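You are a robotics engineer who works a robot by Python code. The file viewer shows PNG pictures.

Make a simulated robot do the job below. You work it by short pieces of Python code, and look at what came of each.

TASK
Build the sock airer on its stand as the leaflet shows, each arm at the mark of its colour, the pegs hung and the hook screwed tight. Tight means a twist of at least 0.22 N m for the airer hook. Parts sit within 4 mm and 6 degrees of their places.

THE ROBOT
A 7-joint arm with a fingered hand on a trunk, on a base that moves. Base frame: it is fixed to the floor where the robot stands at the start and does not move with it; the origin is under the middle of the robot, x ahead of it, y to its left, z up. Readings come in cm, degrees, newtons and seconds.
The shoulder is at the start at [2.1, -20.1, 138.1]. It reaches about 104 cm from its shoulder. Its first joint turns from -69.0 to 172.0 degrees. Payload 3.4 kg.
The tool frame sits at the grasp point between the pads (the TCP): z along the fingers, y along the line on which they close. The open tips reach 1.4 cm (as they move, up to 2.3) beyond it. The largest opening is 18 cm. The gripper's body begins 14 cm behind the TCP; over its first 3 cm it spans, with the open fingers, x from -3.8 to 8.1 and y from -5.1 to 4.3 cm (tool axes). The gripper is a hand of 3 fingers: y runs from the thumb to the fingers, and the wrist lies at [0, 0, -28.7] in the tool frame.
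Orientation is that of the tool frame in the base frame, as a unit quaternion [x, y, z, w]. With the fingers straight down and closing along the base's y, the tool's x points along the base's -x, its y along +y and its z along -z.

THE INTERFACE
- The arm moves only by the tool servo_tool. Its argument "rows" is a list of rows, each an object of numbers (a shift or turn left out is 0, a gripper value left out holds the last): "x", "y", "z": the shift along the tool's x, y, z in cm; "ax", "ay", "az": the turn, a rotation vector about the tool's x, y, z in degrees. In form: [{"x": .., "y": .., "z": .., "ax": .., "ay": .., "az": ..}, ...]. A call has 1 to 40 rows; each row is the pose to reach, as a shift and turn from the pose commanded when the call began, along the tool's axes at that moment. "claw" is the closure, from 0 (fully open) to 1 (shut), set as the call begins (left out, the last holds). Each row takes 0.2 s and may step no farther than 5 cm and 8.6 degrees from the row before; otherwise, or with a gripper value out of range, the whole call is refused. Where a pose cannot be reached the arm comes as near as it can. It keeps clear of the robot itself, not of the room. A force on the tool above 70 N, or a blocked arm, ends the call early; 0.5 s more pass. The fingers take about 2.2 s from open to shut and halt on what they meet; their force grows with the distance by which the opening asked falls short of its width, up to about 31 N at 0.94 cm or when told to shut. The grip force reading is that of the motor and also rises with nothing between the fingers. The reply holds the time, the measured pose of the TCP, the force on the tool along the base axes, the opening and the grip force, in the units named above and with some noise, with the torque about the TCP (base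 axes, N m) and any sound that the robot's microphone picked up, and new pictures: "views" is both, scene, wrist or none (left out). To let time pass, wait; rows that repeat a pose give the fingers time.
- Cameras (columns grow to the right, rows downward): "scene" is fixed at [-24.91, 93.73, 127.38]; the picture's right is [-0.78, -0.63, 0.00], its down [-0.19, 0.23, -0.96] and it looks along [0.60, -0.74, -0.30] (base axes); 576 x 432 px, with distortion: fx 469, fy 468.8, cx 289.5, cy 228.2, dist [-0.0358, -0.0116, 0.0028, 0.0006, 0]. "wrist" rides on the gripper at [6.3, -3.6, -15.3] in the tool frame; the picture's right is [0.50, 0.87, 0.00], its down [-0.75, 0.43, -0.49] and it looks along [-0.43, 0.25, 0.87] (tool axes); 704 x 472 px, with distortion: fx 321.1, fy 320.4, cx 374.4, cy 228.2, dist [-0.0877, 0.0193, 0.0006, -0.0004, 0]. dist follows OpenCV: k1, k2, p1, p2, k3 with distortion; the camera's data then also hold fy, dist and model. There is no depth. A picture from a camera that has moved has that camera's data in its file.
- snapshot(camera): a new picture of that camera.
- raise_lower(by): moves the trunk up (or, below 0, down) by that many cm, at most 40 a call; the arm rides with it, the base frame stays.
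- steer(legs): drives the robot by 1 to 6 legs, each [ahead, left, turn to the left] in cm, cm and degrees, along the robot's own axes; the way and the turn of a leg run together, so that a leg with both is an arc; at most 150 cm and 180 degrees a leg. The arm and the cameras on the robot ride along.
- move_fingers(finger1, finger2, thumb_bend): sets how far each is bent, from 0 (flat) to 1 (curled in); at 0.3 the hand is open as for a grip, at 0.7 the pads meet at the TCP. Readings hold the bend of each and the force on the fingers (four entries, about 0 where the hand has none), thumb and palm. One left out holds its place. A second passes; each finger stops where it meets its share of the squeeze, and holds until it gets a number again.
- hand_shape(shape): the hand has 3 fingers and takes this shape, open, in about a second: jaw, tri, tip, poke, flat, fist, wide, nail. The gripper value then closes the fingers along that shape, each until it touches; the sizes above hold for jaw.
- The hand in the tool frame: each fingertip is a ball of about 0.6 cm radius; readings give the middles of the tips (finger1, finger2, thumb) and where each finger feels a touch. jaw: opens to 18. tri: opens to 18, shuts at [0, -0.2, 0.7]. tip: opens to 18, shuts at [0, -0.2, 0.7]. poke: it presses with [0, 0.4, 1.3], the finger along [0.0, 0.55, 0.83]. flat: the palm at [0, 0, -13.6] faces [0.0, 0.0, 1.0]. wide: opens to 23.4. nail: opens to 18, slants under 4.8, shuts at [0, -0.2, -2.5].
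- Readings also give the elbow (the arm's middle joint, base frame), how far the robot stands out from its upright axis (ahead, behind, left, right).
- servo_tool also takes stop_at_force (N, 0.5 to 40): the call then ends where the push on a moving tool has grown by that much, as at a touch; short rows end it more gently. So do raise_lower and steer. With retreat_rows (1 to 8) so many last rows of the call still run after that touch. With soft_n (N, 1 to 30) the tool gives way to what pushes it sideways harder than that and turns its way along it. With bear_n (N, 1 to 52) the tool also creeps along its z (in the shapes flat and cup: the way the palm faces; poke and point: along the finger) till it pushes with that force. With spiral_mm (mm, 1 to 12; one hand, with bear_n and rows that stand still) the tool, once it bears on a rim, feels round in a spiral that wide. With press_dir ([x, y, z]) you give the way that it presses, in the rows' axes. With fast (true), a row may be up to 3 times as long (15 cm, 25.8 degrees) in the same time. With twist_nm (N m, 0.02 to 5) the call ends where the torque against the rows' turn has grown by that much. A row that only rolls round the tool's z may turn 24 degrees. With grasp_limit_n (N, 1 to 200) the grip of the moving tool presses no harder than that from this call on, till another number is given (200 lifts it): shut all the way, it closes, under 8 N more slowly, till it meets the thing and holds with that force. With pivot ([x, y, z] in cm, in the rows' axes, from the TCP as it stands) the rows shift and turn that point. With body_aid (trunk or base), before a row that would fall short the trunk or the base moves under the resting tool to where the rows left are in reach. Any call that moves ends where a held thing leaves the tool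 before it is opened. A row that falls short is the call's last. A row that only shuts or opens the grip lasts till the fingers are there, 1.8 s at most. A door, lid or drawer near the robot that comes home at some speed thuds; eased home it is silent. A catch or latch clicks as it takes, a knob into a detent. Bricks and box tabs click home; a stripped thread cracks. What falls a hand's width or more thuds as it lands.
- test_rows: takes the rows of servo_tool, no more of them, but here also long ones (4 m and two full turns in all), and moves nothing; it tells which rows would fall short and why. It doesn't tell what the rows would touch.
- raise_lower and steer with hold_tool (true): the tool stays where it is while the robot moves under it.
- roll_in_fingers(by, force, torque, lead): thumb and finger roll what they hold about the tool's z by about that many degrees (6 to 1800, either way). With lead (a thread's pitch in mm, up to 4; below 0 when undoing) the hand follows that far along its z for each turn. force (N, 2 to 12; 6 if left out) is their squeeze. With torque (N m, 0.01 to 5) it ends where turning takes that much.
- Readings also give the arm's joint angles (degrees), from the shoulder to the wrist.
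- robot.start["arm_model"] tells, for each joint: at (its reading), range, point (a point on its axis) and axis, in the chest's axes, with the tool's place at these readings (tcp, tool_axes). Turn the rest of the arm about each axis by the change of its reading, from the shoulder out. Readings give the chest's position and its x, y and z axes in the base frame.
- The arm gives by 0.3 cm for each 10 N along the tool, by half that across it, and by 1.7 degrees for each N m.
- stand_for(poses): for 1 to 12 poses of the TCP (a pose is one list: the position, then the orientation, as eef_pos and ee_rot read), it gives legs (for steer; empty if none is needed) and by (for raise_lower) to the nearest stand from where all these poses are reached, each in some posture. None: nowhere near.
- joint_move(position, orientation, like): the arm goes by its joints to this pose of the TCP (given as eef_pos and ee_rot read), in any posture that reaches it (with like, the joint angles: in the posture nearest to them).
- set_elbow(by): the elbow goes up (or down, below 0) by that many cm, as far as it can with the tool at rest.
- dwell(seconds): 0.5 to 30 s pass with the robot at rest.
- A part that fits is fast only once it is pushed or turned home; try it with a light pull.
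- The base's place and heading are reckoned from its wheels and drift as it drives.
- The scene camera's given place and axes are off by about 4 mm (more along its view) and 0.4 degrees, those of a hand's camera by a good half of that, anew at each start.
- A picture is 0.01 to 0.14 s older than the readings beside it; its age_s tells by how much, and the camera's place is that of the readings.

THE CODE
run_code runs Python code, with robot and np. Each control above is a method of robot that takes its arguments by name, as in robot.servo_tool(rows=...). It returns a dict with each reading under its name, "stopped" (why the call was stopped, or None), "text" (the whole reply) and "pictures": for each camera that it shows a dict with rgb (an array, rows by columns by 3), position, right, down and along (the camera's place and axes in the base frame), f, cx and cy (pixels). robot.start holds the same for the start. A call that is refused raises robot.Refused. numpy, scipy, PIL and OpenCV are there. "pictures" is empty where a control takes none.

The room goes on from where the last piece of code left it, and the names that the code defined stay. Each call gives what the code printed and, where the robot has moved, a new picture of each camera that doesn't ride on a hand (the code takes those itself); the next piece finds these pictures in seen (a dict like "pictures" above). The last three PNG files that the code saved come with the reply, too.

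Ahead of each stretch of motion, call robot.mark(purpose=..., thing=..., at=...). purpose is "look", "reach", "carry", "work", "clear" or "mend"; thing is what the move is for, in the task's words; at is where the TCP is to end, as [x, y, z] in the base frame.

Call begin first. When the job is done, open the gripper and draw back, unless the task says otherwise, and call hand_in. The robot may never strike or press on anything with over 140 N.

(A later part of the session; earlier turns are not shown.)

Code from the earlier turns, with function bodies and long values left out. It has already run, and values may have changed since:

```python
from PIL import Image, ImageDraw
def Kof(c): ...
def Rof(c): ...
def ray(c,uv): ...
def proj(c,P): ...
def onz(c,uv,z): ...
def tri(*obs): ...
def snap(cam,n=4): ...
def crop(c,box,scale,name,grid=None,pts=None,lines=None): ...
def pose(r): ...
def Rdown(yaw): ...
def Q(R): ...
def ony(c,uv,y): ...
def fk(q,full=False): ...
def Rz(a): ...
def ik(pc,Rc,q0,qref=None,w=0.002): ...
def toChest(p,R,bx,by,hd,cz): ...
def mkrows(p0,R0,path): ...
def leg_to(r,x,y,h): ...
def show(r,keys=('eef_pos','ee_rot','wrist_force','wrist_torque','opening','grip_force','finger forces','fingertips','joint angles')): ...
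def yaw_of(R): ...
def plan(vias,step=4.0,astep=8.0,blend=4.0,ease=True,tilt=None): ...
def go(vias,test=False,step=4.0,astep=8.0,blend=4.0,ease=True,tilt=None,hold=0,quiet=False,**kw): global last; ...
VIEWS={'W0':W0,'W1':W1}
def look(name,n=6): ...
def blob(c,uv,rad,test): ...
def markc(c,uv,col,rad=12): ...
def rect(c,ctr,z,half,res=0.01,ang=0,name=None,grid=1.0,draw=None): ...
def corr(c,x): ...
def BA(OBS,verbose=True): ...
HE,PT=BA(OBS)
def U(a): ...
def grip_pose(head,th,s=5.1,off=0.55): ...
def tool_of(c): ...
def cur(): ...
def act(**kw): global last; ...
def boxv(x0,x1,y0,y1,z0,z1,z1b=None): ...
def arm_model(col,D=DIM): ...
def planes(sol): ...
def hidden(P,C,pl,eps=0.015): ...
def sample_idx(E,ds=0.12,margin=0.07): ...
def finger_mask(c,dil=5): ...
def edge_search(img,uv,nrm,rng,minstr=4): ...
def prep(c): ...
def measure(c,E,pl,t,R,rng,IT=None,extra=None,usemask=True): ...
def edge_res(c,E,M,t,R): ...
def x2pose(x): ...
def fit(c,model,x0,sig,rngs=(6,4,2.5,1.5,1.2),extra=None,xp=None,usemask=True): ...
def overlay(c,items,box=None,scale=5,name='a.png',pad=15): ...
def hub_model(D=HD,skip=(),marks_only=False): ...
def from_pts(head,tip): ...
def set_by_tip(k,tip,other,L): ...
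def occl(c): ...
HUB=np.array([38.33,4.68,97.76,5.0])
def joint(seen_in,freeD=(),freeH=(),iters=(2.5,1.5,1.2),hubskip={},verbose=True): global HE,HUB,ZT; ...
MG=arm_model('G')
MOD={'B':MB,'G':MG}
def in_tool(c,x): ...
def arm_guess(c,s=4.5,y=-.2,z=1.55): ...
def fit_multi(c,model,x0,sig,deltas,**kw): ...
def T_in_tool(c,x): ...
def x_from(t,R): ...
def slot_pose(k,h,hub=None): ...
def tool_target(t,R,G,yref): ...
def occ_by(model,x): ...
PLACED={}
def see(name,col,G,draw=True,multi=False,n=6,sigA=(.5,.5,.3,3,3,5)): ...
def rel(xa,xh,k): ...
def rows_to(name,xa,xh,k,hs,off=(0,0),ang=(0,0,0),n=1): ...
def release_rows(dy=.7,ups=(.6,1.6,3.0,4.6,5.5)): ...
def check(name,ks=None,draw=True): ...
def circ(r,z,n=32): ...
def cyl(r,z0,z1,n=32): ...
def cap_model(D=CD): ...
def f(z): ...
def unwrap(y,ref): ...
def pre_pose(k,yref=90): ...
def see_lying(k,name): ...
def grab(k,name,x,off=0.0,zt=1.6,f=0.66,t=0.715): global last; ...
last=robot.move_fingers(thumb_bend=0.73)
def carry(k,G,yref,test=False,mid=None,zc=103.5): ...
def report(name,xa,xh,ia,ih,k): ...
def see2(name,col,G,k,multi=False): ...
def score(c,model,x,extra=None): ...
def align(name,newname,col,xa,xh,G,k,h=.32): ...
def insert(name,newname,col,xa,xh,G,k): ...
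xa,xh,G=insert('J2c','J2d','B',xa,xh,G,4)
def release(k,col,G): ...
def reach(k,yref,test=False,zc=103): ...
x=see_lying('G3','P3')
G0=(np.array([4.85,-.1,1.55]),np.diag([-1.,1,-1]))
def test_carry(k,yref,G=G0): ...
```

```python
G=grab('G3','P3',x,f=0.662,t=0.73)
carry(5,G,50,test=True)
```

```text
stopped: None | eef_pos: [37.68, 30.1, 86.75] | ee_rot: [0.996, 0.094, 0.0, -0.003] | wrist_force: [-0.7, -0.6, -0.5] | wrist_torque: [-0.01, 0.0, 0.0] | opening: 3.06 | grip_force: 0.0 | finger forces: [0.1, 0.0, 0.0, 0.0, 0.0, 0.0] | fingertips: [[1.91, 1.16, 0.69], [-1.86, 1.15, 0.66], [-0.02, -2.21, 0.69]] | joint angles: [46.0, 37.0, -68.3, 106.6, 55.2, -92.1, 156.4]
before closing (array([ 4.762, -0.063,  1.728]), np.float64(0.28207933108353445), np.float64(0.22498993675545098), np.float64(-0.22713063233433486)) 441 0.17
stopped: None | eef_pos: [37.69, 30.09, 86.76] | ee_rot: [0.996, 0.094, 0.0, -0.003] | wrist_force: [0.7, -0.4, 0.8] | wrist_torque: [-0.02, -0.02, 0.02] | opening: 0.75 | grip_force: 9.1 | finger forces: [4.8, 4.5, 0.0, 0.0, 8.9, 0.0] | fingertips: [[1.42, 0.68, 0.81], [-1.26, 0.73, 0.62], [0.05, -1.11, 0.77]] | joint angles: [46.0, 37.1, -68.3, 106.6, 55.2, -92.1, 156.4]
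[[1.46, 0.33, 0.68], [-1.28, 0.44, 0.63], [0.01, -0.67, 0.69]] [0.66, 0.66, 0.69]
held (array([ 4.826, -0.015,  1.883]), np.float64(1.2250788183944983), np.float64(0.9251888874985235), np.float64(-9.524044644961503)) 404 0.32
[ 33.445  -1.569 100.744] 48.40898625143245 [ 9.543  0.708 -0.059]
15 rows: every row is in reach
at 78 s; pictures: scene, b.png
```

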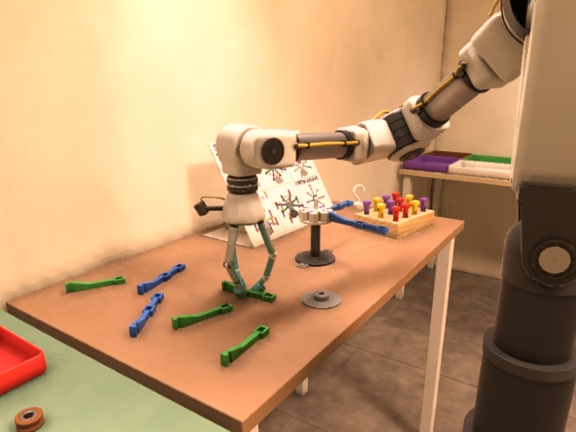

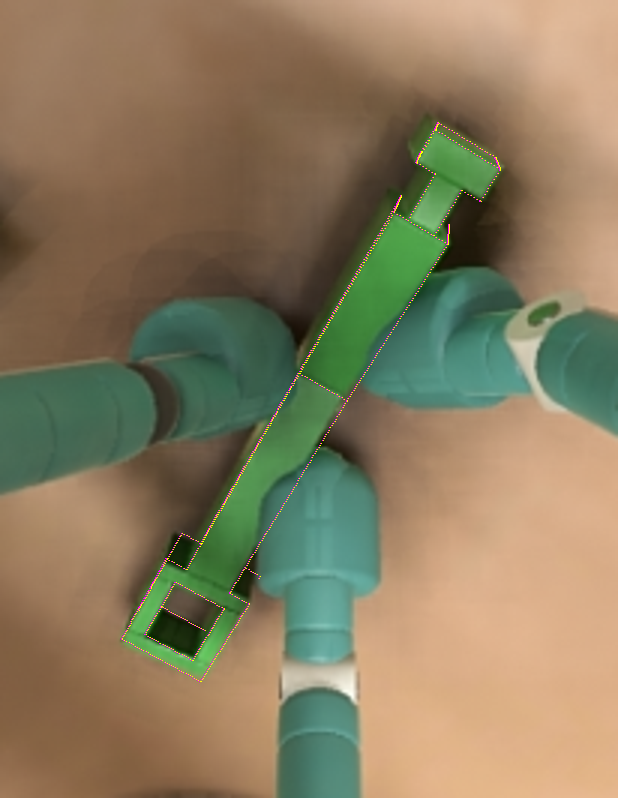

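```python
from scipy.spatial import cKDTree
def measure(c,E,pl,t,R,rng,IT=None,extra=None,usemask=True):
    I,T=IT if IT is not None else sample_idx(E)
    P=E[I,0]*(1-T[:,None])+E[I,1]*T[:,None]; Dv=E[I,1]-E[I,0];Dv/=np.linalg.norm(Dv,axis=1)[:,None]
    ok=~hidden(P,R.T@(c['position']-t),pl)
    if extra is not None: ok&=~extra(P@R.T+t)
    uv=proj(c,P@R.T+t);tg=proj(c,(P+.01*Dv)@R.T+t)-uv;ln=np.linalg.norm(tg,axis=1);tg/=ln[:,None]+1e-12;n=np.c_[-tg[:,1],tg[:,0]]
    Hh,Ww=c['rgb'].shape[:2]
    ok&=(uv[:,0]>3)&(uv[:,0]<Ww-4)&(uv[:,1]>3)&(uv[:,1]<Hh-4)
    ui=np.clip(uv.round().astype(int),0,[Ww-1,Hh-1])
    if usemask: ok&=~c['_mask'][ui[:,1],ui[:,0]]
    d,s=edge_search(c['_img'],uv,n,rng,minstr=3);ok&=s>0
    hit=uv+d[:,None]*n
    idx=np.where(ok)[0]
    if len(idx)>2:
        pr=cKDTree(hit[idx]).query_pairs(1.8,output_type='ndarray')
        if len(pr):
            a,b=idx[pr[:,0]],idx[pr[:,1]]
            m=(abs((tg[a]*tg[b]).sum(1))>.95)&(abs(P[a,2]-P[b,2])>.25)&(abs(((hit[a]-hit[b])*n[a]).sum(1))<.9)
            a,b=a[m],b[m];ok[np.where(abs(d[a])+.3*(P[a,2]<P[b,2])>abs(d[b])+.3*(P[b,2]<P[a,2]),a,b)]=False
    w=np.minimum(s/14,1)*np.minimum(1,np.sqrt(ln/np.max(ln)*1.2))
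    return I[ok],T[ok],hit[ok],n[ok],w[ok]
def fit_multi(c,model,x0,sig,deltas,extra=None,verbose=False,**kw):
    res=[];prep(c)
    for d in deltas:
        xx=np.array(x0,float);xx[:3]+=Rz(x0[3])@np.array(d[:3]);xx[3:3+len(d)-3]+=d[3:]
        x,inf=fit(c,model,xx,sig,xp=x0,extra=extra,**kw);res.append((score(c,model,x,extra),x,inf))
    res.sort(key=lambda a:-a[0])
    if verbose: print([(round(a),b[5].round(1)) for a,b,_ in res])
    return res[0][1:]
c=prep(corr(VIEWS['P3c'],HE))
x2,inf=fit_multi(c,MG,arm_guess(VIEWS['P3c'],4.8,-.15,1.7),[.6,.6,.2,4,2,4],[(0,b,0,cc,0,rl) for b in(-.2,0,.2) for cc in(-2,2) for rl in(-3,2)],verbose=True,rngs=(4,2.5,1.5,1.2));print(in_tool(VIEWS['P3c'],x2),inf)
overlay(c,[(MG,x2)],pad=20,scale=5,name='b.png');G=T_in_tool(VIEWS['P3c'],x2)
```

```text
[(225, np.float64(2.2)), (225, np.float64(2.2)), (223, np.float64(2.4)), (125, np.float64(3.5)), (113, np.float64(4.2)), (113, np.float64(-4.2)), (102, np.float64(-8.4)), (101, np.float64(0.9)), (96, np.float64(-0.5)), (94, np.float64(4.5)), (91, np.float64(0.9)), (79, np.float64(1.0))]
(array([ 4.868, -0.299,  1.787]), np.float64(2.028268550923843), np.float64(0.6161678545652197), np.float64(-2.5014284774096076)) {'n': 345, 'med': 0.17, 'sd': array([0.011, 0.015, 0.05 , 0.066, 0.228, 0.308])}
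at 78 s; pictures: b.png
```

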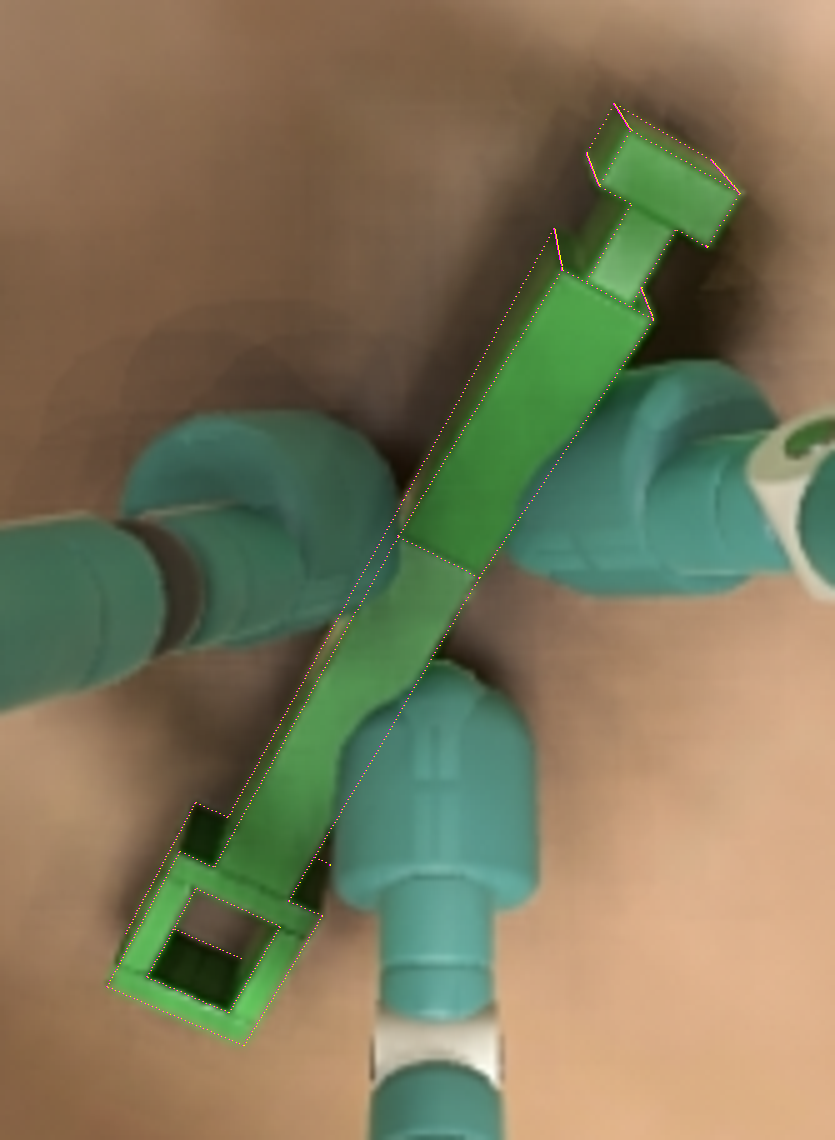

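```python
DL=[(0,0,0,0,0,0),(0,.15,0,0,0,-3),(0,-.15,0,0,0,3),(-.15,0,.2,0,2,0),(0,.2,0,-2,0,0),(0,-.2,0,2,0,0),(0,0,.2,0,2,-3)]
def inhand(name,col,G):
    c=prep(corr(look(name),HE));p,R=tool_of(VIEWS[name])
    x2,inf=fit_multi(c,MOD[col],x_from(p+R@G[0],R@G[1]),[.6,.6,.3,4,3,4],DL,rngs=(4,2.5,1.5,1.2));print(name,np.r_[in_tool(VIEWS[name],x2)],inf['n'],inf['med'])
    overlay(c,[(MOD[col],x2)],pad=20,scale=3.5,name='b.png');return T_in_tool(VIEWS[name],x2)
p,R,y=cur();robot.mark(purpose='carry',thing='green arm to a green mark of the hub',at=[33.4,-1.5,100.5])
go([(p[0],p[1],p[2]+3,y)],step=1.2)
G=inhand('P3d','G',G)
```

```text
stopped: None | eef_pos: [37.76, 30.02, 89.63] | ee_rot: [0.996, 0.094, 0.0, -0.003] | wrist_force: [0.0, 0.5, 0.1] | wrist_torque: [0.0, -0.01, -0.01] | opening: 0.75 | grip_force: 9.0 | finger forces: [4.7, 4.4, 0.0, 0.1, 9.0, 0.1] | fingertips: [[1.42, 0.6, 0.71], [-1.36, 0.68, 0.63], [0.05, -1.11, 0.77]] | joint angles: [47.4, 37.7, -66.5, 109.2, 57.3, -95.2, 157.3]
P3d [ 4.774 -0.344  2.083  2.436  1.826 -5.219] 327 0.2
at 80 s; pictures: scene, b.png
```

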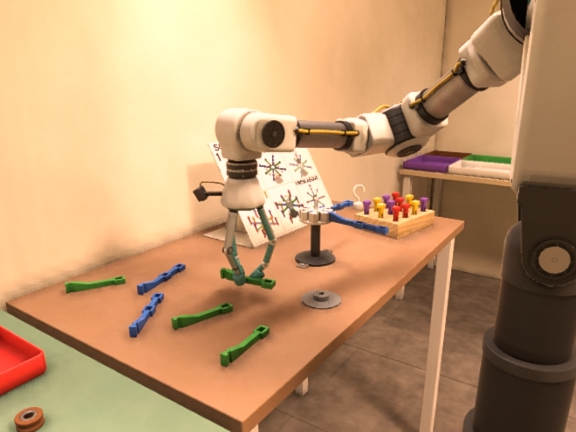

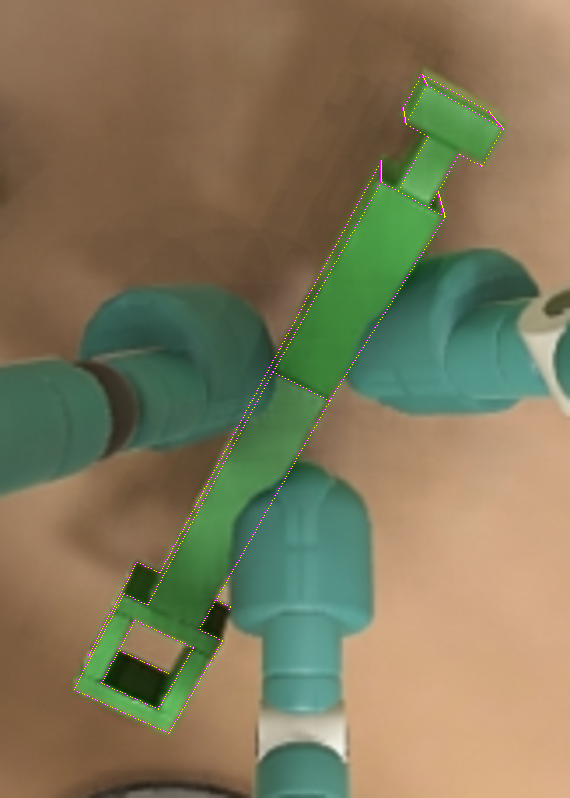

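```python
print(last['touch'],last['fingertips'])
a=crop(VIEWS['P3c'],(290,100,450,290),5,None,grid=10);b=crop(VIEWS['P3d'],(290,100,450,290),5,None,grid=10)
im=Image.new('RGB',(1600,950));im.paste(a,(0,0));im.paste(b,(800,0));im.save('a.png')
c=prep(corr(VIEWS['P3d'],HE));p,R=tool_of(VIEWS['P3d'])
for zz in(1.6,1.8,2.0):
    x0=x_from(p+R@[4.87,-.38,zz],R@G[1]);x0[4]=0
    x2,inf=fit(c,MG,x0,[.6,.6,.1,4,1,4],rngs=(3,2,1.5,1.2));print(np.r_[in_tool(VIEWS['P3d'],x2)],inf['n'],inf['med'],score(c,MG,x2))
```

```text
[[1.41, 0.15, 0.72], [-1.3, 0.36, 0.67], [0.03, -0.86, 0.79]] [[1.42, 0.6, 0.71], [-1.36, 0.68, 0.63], [0.05, -1.11, 0.77]]
[ 4.899 -0.41   1.71   2.636  0.574 -5.686] 321 0.19 199.79218019143164
[ 4.891 -0.394  1.806  2.547  1.078 -5.581] 315 0.19 205.77162873830898
[ 4.792 -0.354  2.014  2.475  1.545 -5.36 ] 321 0.19 207.33778169403425
at 80 s; pictures: a.png
```

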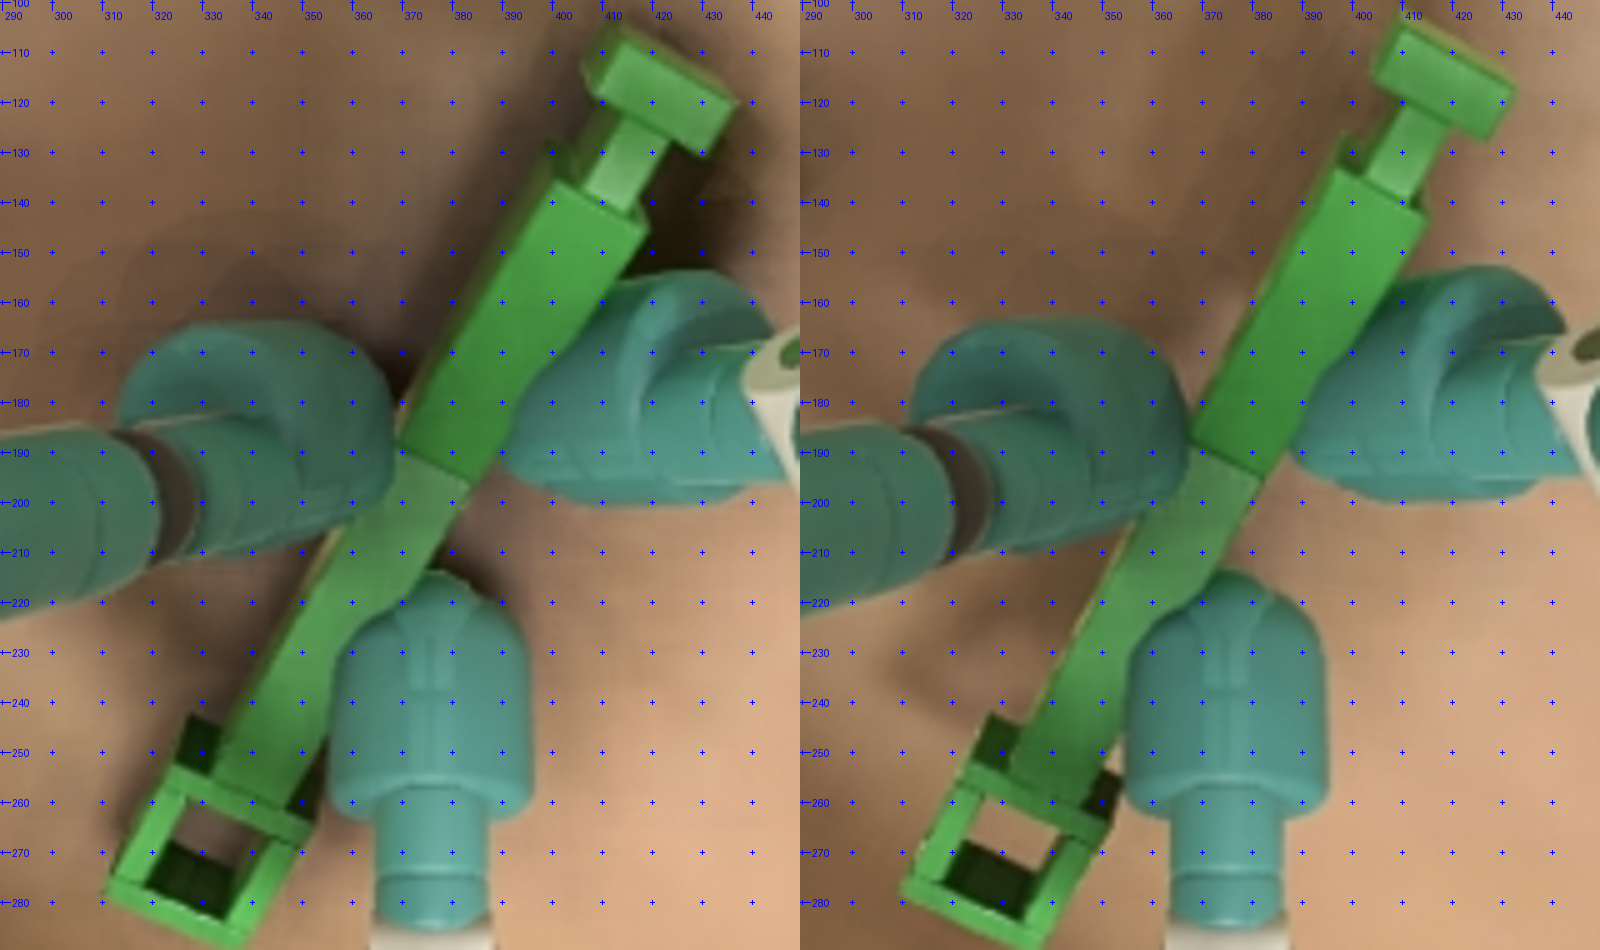

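```python
last=robot.dwell(seconds=1.5);show(last);print(last['touch'])
G=inhand('P3e','G',G)
a=crop(VIEWS['P3d'],(290,100,450,290),5,None,grid=10);b=crop(VIEWS['P3e'],(290,100,450,290),5,None,grid=10)
im=Image.new('RGB',(1600,950));im.paste(a,(0,0));im.paste(b,(800,0));im.save('a.png')
```

```text
stopped: None | eef_pos: [37.76, 30.03, 89.62] | ee_rot: [0.996, 0.094, 0.0, -0.003] | wrist_force: [0.1, -0.7, -1.1] | wrist_torque: [0.0, 0.01, 0.03] | opening: 0.75 | grip_force: 9.0 | finger forces: [4.6, 4.5, 0.1, 0.0, 9.0, 0.0] | fingertips: [[1.42, 0.6, 0.71], [-1.36, 0.68, 0.63], [0.05, -1.11, 0.77]] | joint angles: [47.4, 37.7, -66.5, 109.2, 57.3, -95.2, 157.3]
[[1.37, 0.22, 0.71], [-1.34, 0.29, 0.65], [0.02, -0.74, 0.79]]
P3e [ 4.766 -0.341  2.112  2.43   1.938 -5.173] 323 0.19
at 81 s; pictures: scene, b.png, a.png
```

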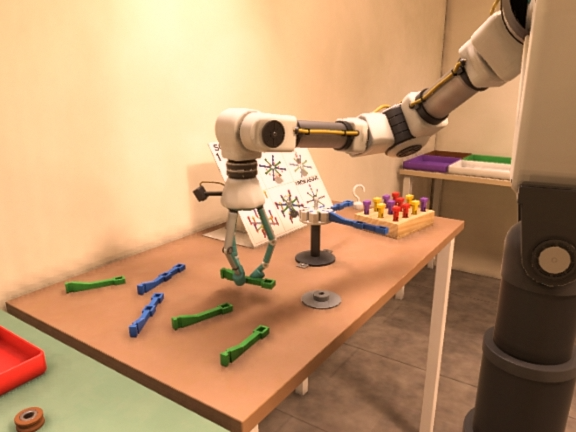

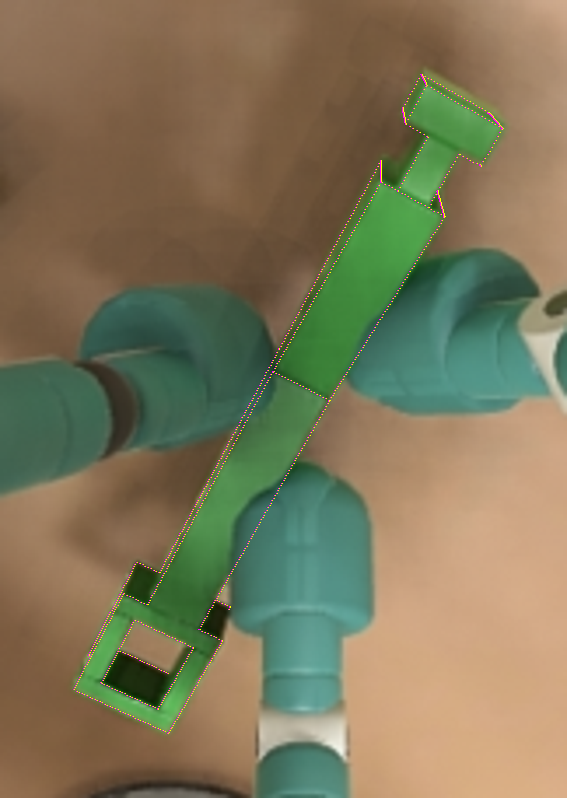

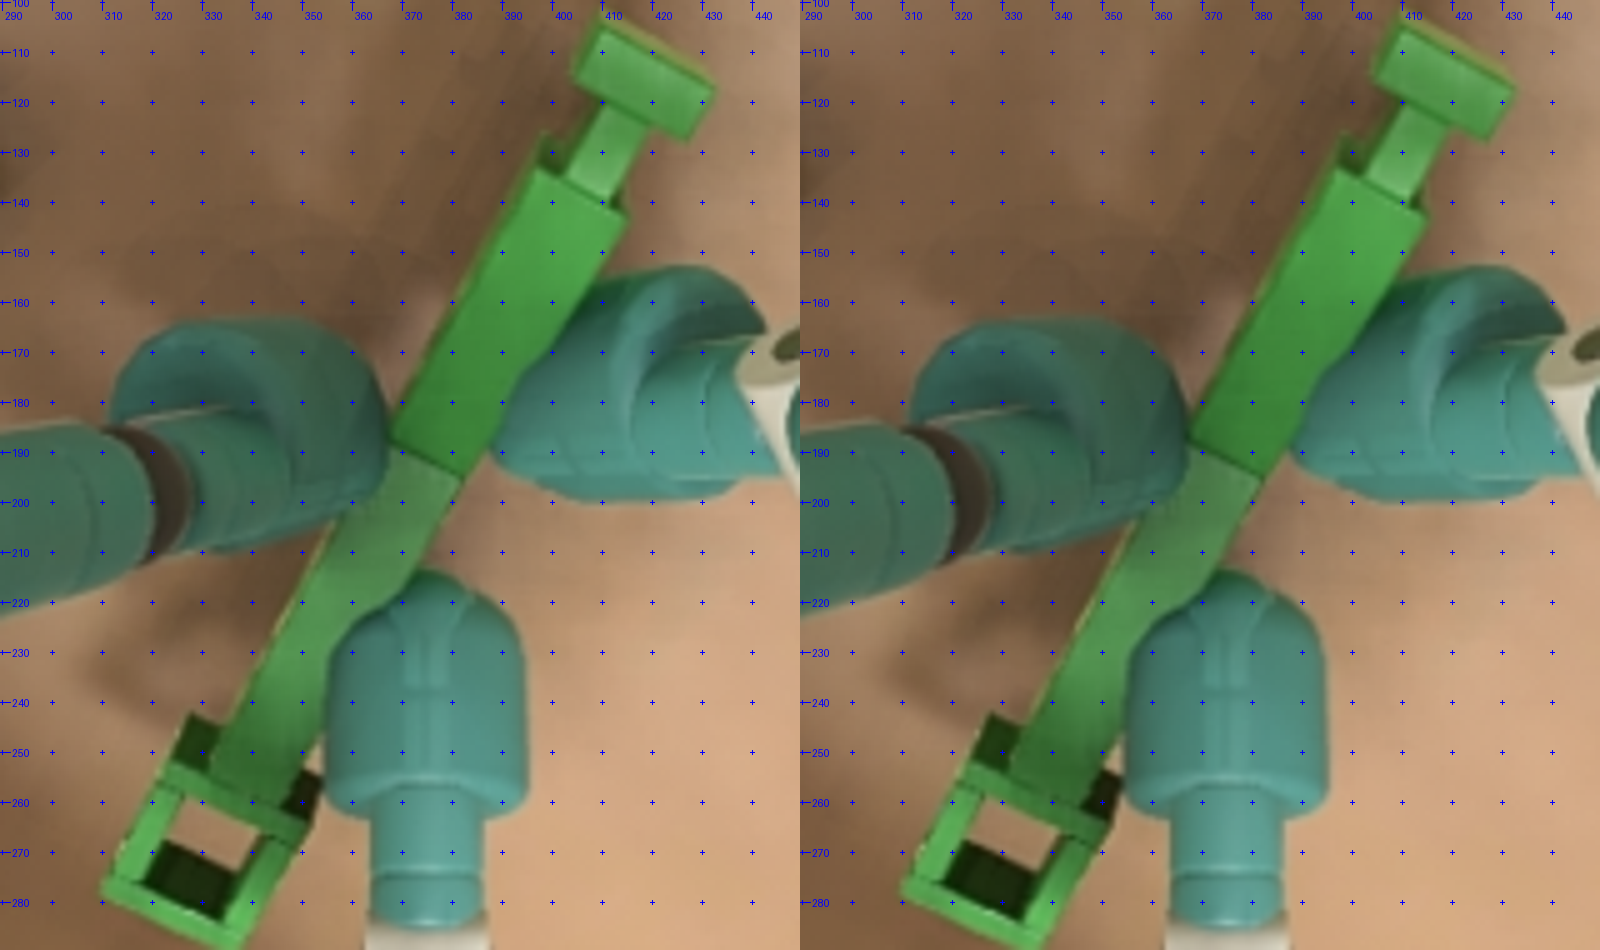

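```python
G=(np.array([4.89,-.39,1.82]),G[1])
def carry(k,G,yref,test=False,mid=None,zc=103.6):
    pt,yt,tl=tool_target(*slot_pose(k,1.2),G,yref);p,R,y=cur();print(pt,yt,tl)
    if not test: robot.mark(purpose='carry',thing=('blue' if k%2==0 else 'green')+' arm to a mark of its colour on the hub',at=pt.tolist())
    d=pt[:2]-p[:2];L=np.linalg.norm(d)
    fs=np.linspace(0,1,41);f1=max(.02,([0]+[f for f in fs if np.linalg.norm(p[:2]+d*f-HUB[:2])>30])[-1])
    vias=([(p[0],p[1],p[2]+5,y)] if p[2]<88 else [])+[(*(p[:2]+d*f1),zc,y+(yt-y)*(f1*.8 if mid is None else mid)),(pt[0],pt[1],zc,yt),(*pt,yt)]
    return go(vias,tilt=tl,blend=4,step=3.5,test=test)
carry(5,G,50)
xa,xh,G=see2('J3a','G',G,5,True)
```

```text
[ 33.468  -1.727 100.58 ] 47.174631583654474 [ 5.255  1.708 -0.078]
stopped: None | eef_pos: [33.39, -1.74, 100.69] | ee_rot: [0.916, 0.397, -0.007, -0.048] | wrist_force: [-0.4, 0.7, -0.1] | wrist_torque: [-0.01, 0.01, -0.01] | opening: 0.74 | grip_force: 8.8 | finger forces: [4.4, 4.3, 0.0, 0.0, 9.0, 0.0] | fingertips: [[1.42, 0.6, 0.71], [-1.36, 0.68, 0.63], [0.05, -1.11, 0.77]] | joint angles: [42.3, 89.1, -54.6, 125.5, 87.0, -78.6, 94.3]
J3a hub [38.337  4.603 97.656  4.742] fit 305 0.18 423 0.13 | rel [ 0.05  -0.037  1.372 -0.133  0.748  1.428] | tool [ 4.911 -0.423  1.783  2.824  0.892 -6.562]
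at 85 s; pictures: scene, a.png
```

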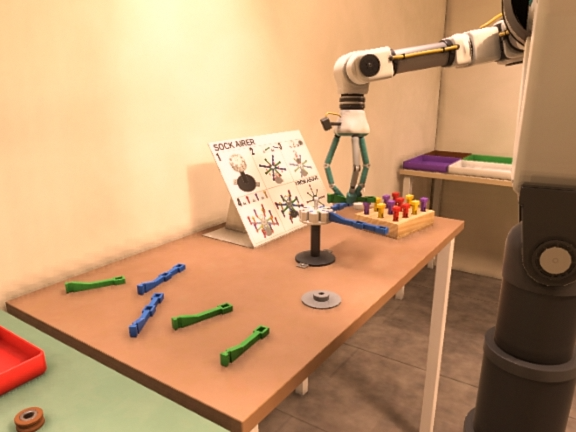

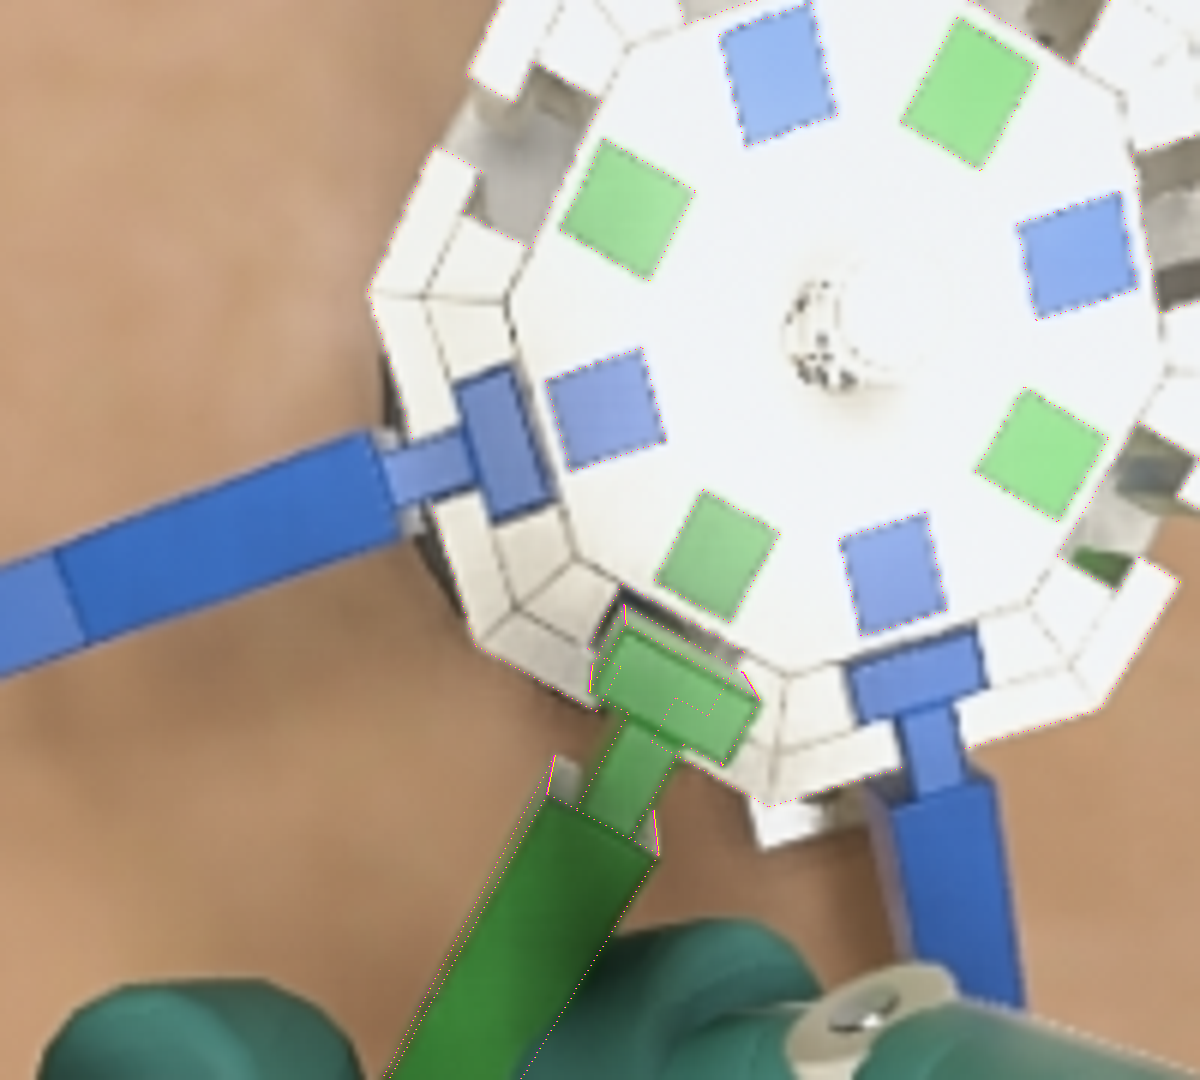

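```python
def place(tag,col,xa,xh,G,k):
    n=tag+'a'
    xa,xh,G=align(n,tag+'b',col,xa,xh,G,k);n=tag+'b'
    if abs(rel(xa,xh,k)[:2]).max()>.06:
        xa,xh,G=align(n,tag+'c',col,xa,xh,G,k,h=.18);n=tag+'c'
    if abs(rel(xa,xh,k)[:2]).max()>.12: print('not aligned');return xa,xh,G,n
    xa,xh,G=insert(n,tag+'d',col,xa,xh,G,k);return xa,xh,G,tag+'d'
xa,xh,G,n=place('J3','G',xa,xh,G,5)
```

```text
J3b hub [38.285  4.528 97.726  4.787] fit 304 0.16 396 0.13 | rel [-0.108  0.011  0.582 -0.121  0.675 -0.006] | tool [ 4.945 -0.453  1.629  2.948  0.23  -6.441]
J3c hub [38.306  4.651 97.794  4.8  ] fit 295 0.17 391 0.14 | rel [-0.065  0.024  0.39   0.406  1.059 -0.12 ] | tool [ 4.999 -0.492  1.413  3.075 -0.657 -6.501]
stopped: stopped in row 10: the force on the tool changed by as much as was asked; the commanded pose now lies on the row's line, as far along as the tool got | eef_pos: [33.21, -1.61, 98.16] | ee_rot: [0.916, 0.397, -0.03, -0.048] | wrist_force: [1.1, 3.1, 0.7] | wrist_torque: [0.0, -0.02, 0.05] | opening: 0.73 | grip_force: 6.8 | finger forces: [0.8, 4.9, 0.0, 0.0, 7.1, 0.0] | fingertips: [[1.19, 0.98, 0.74], [-1.36, 1.11, 0.72], [-0.03, -0.94, 0.69]] | joint angles: [40.9, 85.8, -55.5, 122.7, 85.5, -80.0, 94.2]
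J3d hub [38.316  4.6   97.748  4.837] fit 217 0.36 370 0.14 | rel [ 0.016 -0.201 -1.032  0.861 -0.151 -0.719] | tool [ 5.016 -0.447  1.409  3.881 -0.388 -5.68 ]
at 89 s; pictures: scene, a.png
```

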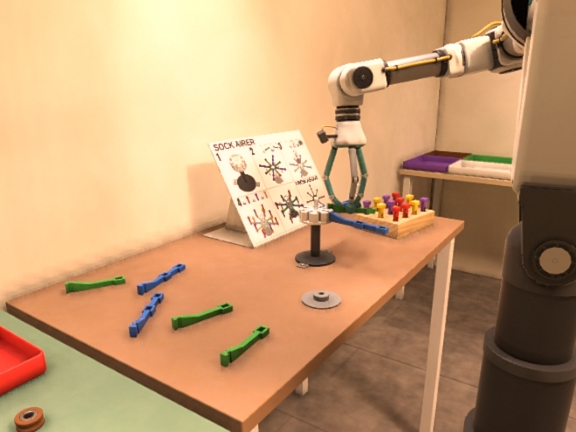

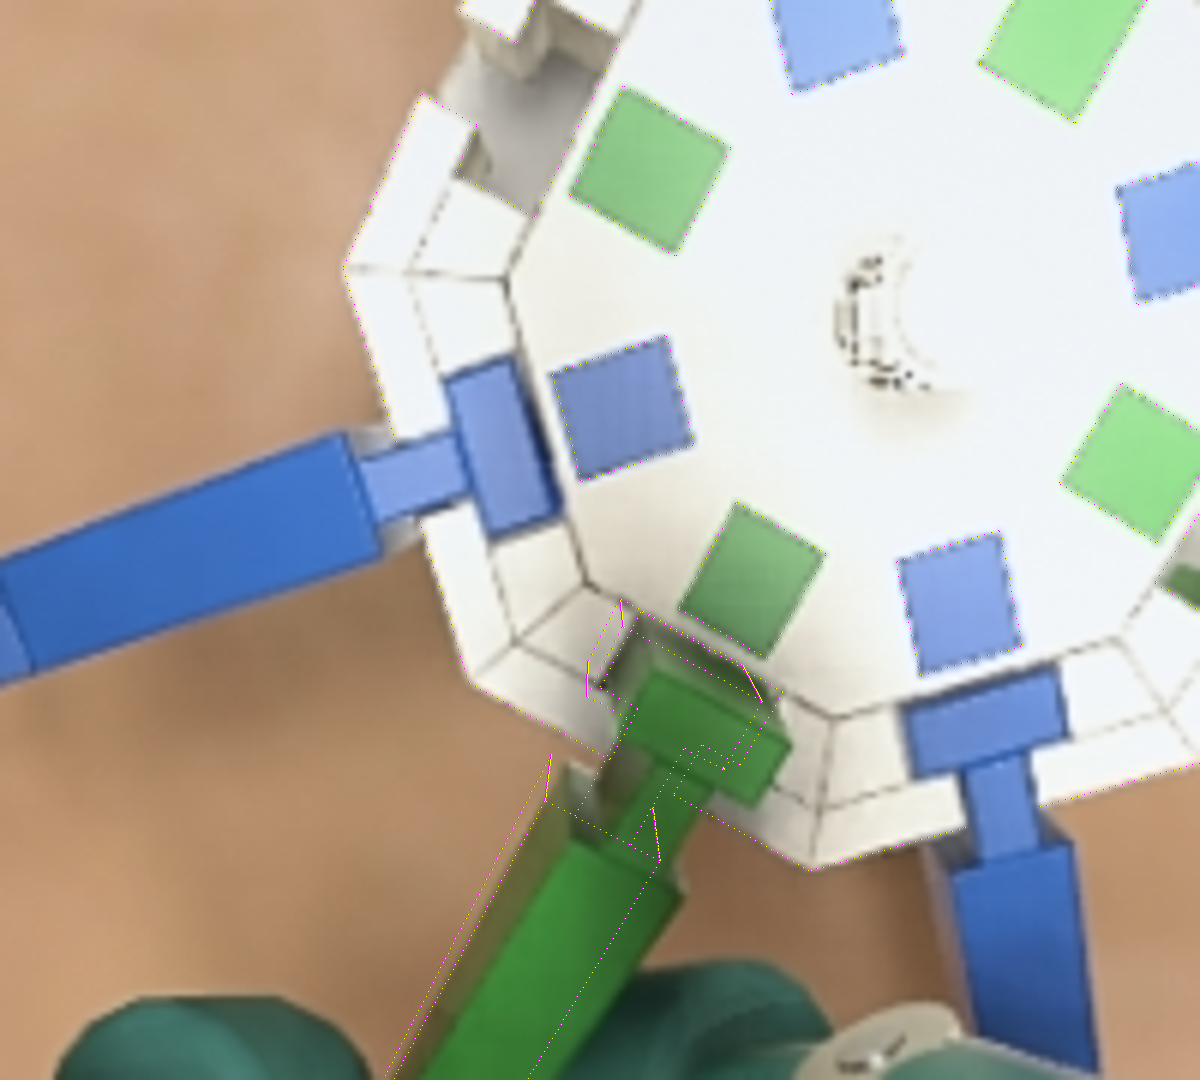

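```python
c=prep(corr(VIEWS['J3d'],HE));print(last.get('touch'))
x0=x_from(*slot_pose(5,-.2,xh))
x1,inf=fit_multi(c,MG,x0,[.4,.4,.6,4,10,8],[(a,b,0,0,pt,rl) for a in(0,.15) for b in(0,.1) for pt in(3,7,11) for rl in(-6,-2,2)],verbose=True,rngs=(5,4,2.5,1.5,1.2))
print(rel(x1,xh,5),inf,np.r_[in_tool(VIEWS['J3d'],x1)])
overlay(c,[(MG,x1)],pad=40,scale=5,name='b.png')
S2=snap('scene',8);crop(S2,(290,170,400,250),12,'a.png',grid=10)
```

```text
[[1.21, 0.36, 0.72], [-1.37, 0.61, 0.75], [-0.03, -0.48, 0.69]]
[(254, np.float64(-5.8)), (254, np.float64(-5.8)), (254, np.float64(-5.8)), (254, np.float64(-5.8)), (254, np.float64(-5.8)), (254, np.float64(-5.8)), (252, np.float64(-5.8)), (252, np.float64(-5.8)), (252, np.float64(-5.8)), (248, np.float64(-5.8)), (246, np.float64(-5.7)), (197, np.float64(-5.9)), (196, np.float64(-5.8)), (194, np.float64(-5.8)), (194, np.float64(-5.2)), (194, np.float64(-5.2)), (194, np.float64(-5.2)), (194, np.float64(-5.2)), (194, np.float64(-5.2)), (193, np.float64(-5.8)), (193, np.float64(-5.2)), (192, np.float64(-5.9)), (169, np.float64(-5.1)), (165, np.float64(-4.5)), (164, np.float64(-5.0)), (156, np.float64(-4.0)), (156, np.float64(-4.0)), (156, np.float64(-4.0)), (156, np.float64(-4.0)), (155, np.float64(-4.0)), (155, np.float64(-3.9)), (154, np.float64(-4.7)), (147, np.float64(-5.0)), (147, np.float64(-5.0)), (146, np.float64(-5.0)), (146, np.float64(-4.9))]
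[-0.001 -0.041 -0.952 -0.049  3.981 -5.795] {'n': 399, 'med': 0.14, 'sd': array([0.007, 0.014, 0.059, 0.05 , 0.237, 0.24 ])} [ 5.04  -0.297  1.311  3.437 -4.596 -0.613]
at 89 s; pictures: b.png, a.png
```

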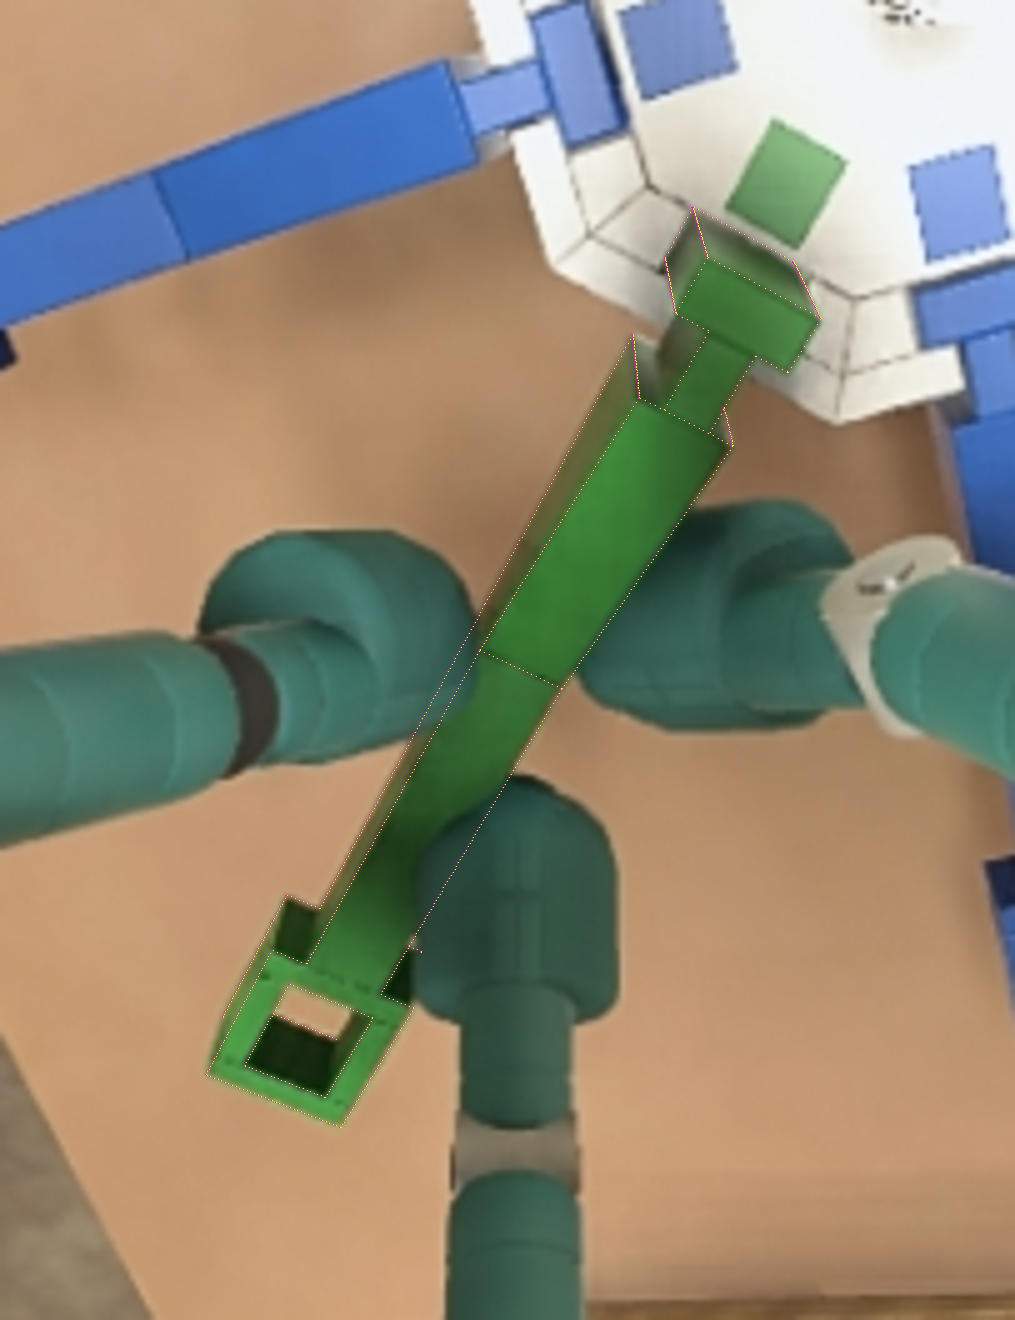

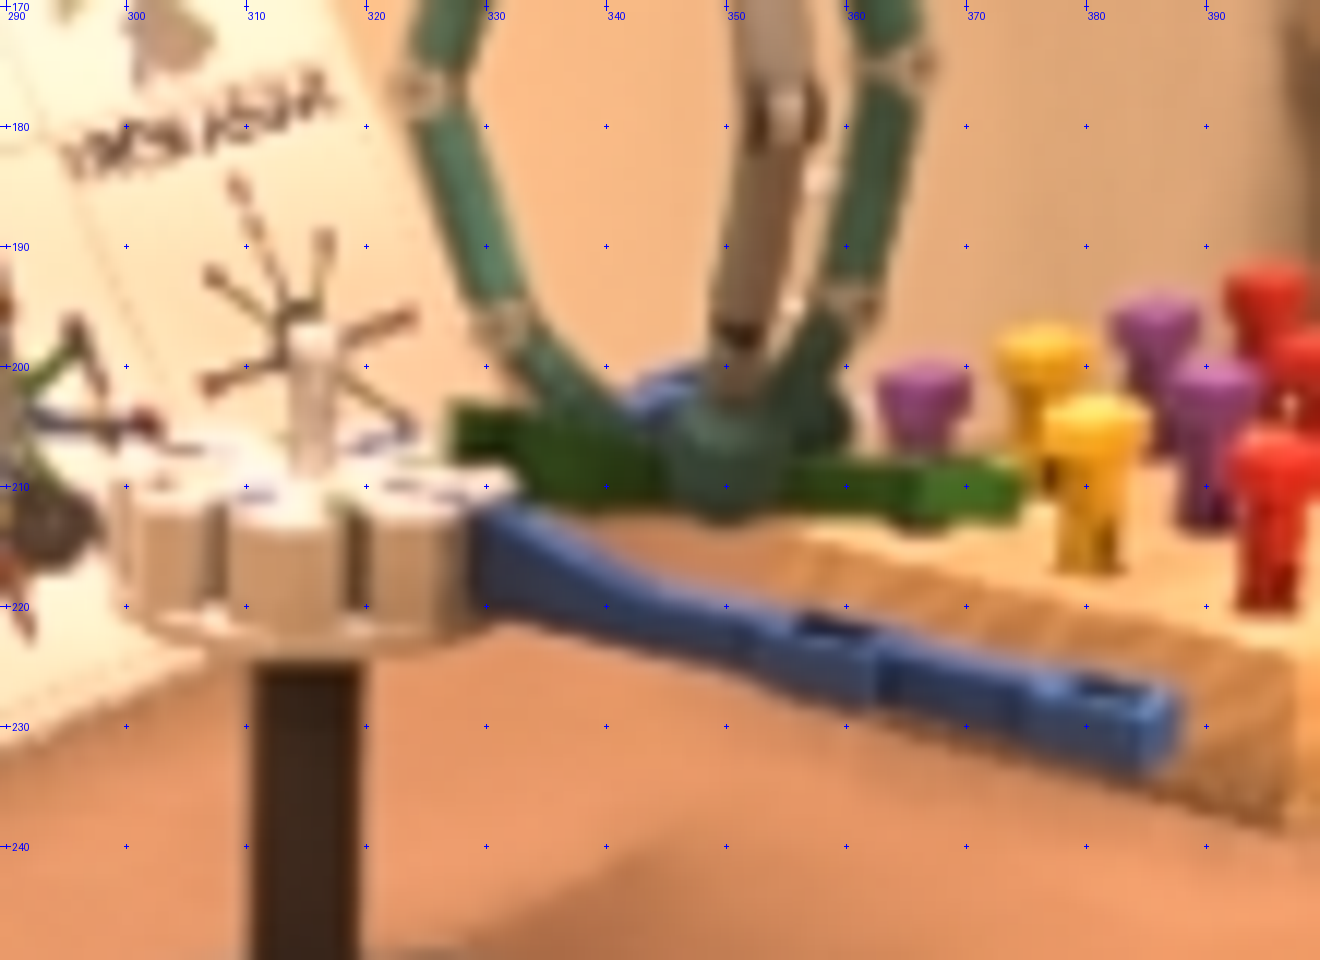

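```python
robot.mark(purpose='mend',thing='green arm cocked in its slot: straighten it',at=[33.3,-1.5,98.2])
G=T_in_tool(VIEWS['J3d'],x1)
rows=rows_to('J3d',x1,xh,5,[-.93,-.93],off=(-.02,-.01),ang=(0,1.5,-2));print(rows[-1])
half={k:v*.5 for k,v in rows[0].items()}
act(rows=[half]+rows)
DL=[(0,0,0,0,0,0),(0,.15,0,0,0,-3),(0,-.15,0,0,0,3),(-.15,0,.2,0,2,0),(0,.2,0,-2,0,0),(0,-.2,0,2,0,0),(0,0,.2,0,2,-3),(0,0,-.2,0,-2,3),(0,0,0,0,0,-5),(0,0,0,0,0,5)]
xa,xh,G=see2('J3e','G',G,5,True)
```

```text
{'x': 0.0736845492645533, 'y': -0.1088591373596525, 'z': -0.2374907885947254, 'ax': -3.910008561433795, 'ay': -2.247315714072247, 'az': 0.44951979660198216}
stopped: None | eef_pos: [33.19, -1.54, 98.42] | ee_rot: [0.919, 0.392, -0.033, -0.008] | wrist_force: [-0.6, 1.0, -1.2] | wrist_torque: [0.0, 0.01, 0.06] | opening: 0.73 | grip_force: 6.0 | finger forces: [0.8, 4.8, 0.1, 0.1, 7.0, 0.0] | fingertips: [[1.19, 0.98, 0.74], [-1.36, 1.11, 0.72], [-0.03, -0.94, 0.69]] | joint angles: [41.2, 84.3, -55.7, 125.1, 80.7, -83.7, 99.0]
J3e hub [38.273  4.557 97.672  4.857] fit 403 0.16 383 0.16 | rel [ 0.044  0.019 -0.963  0.066  0.696 -1.348] | tool [ 4.998 -0.344  1.38   3.76  -3.883 -1.285]
at 89 s; pictures: scene, a.png
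```

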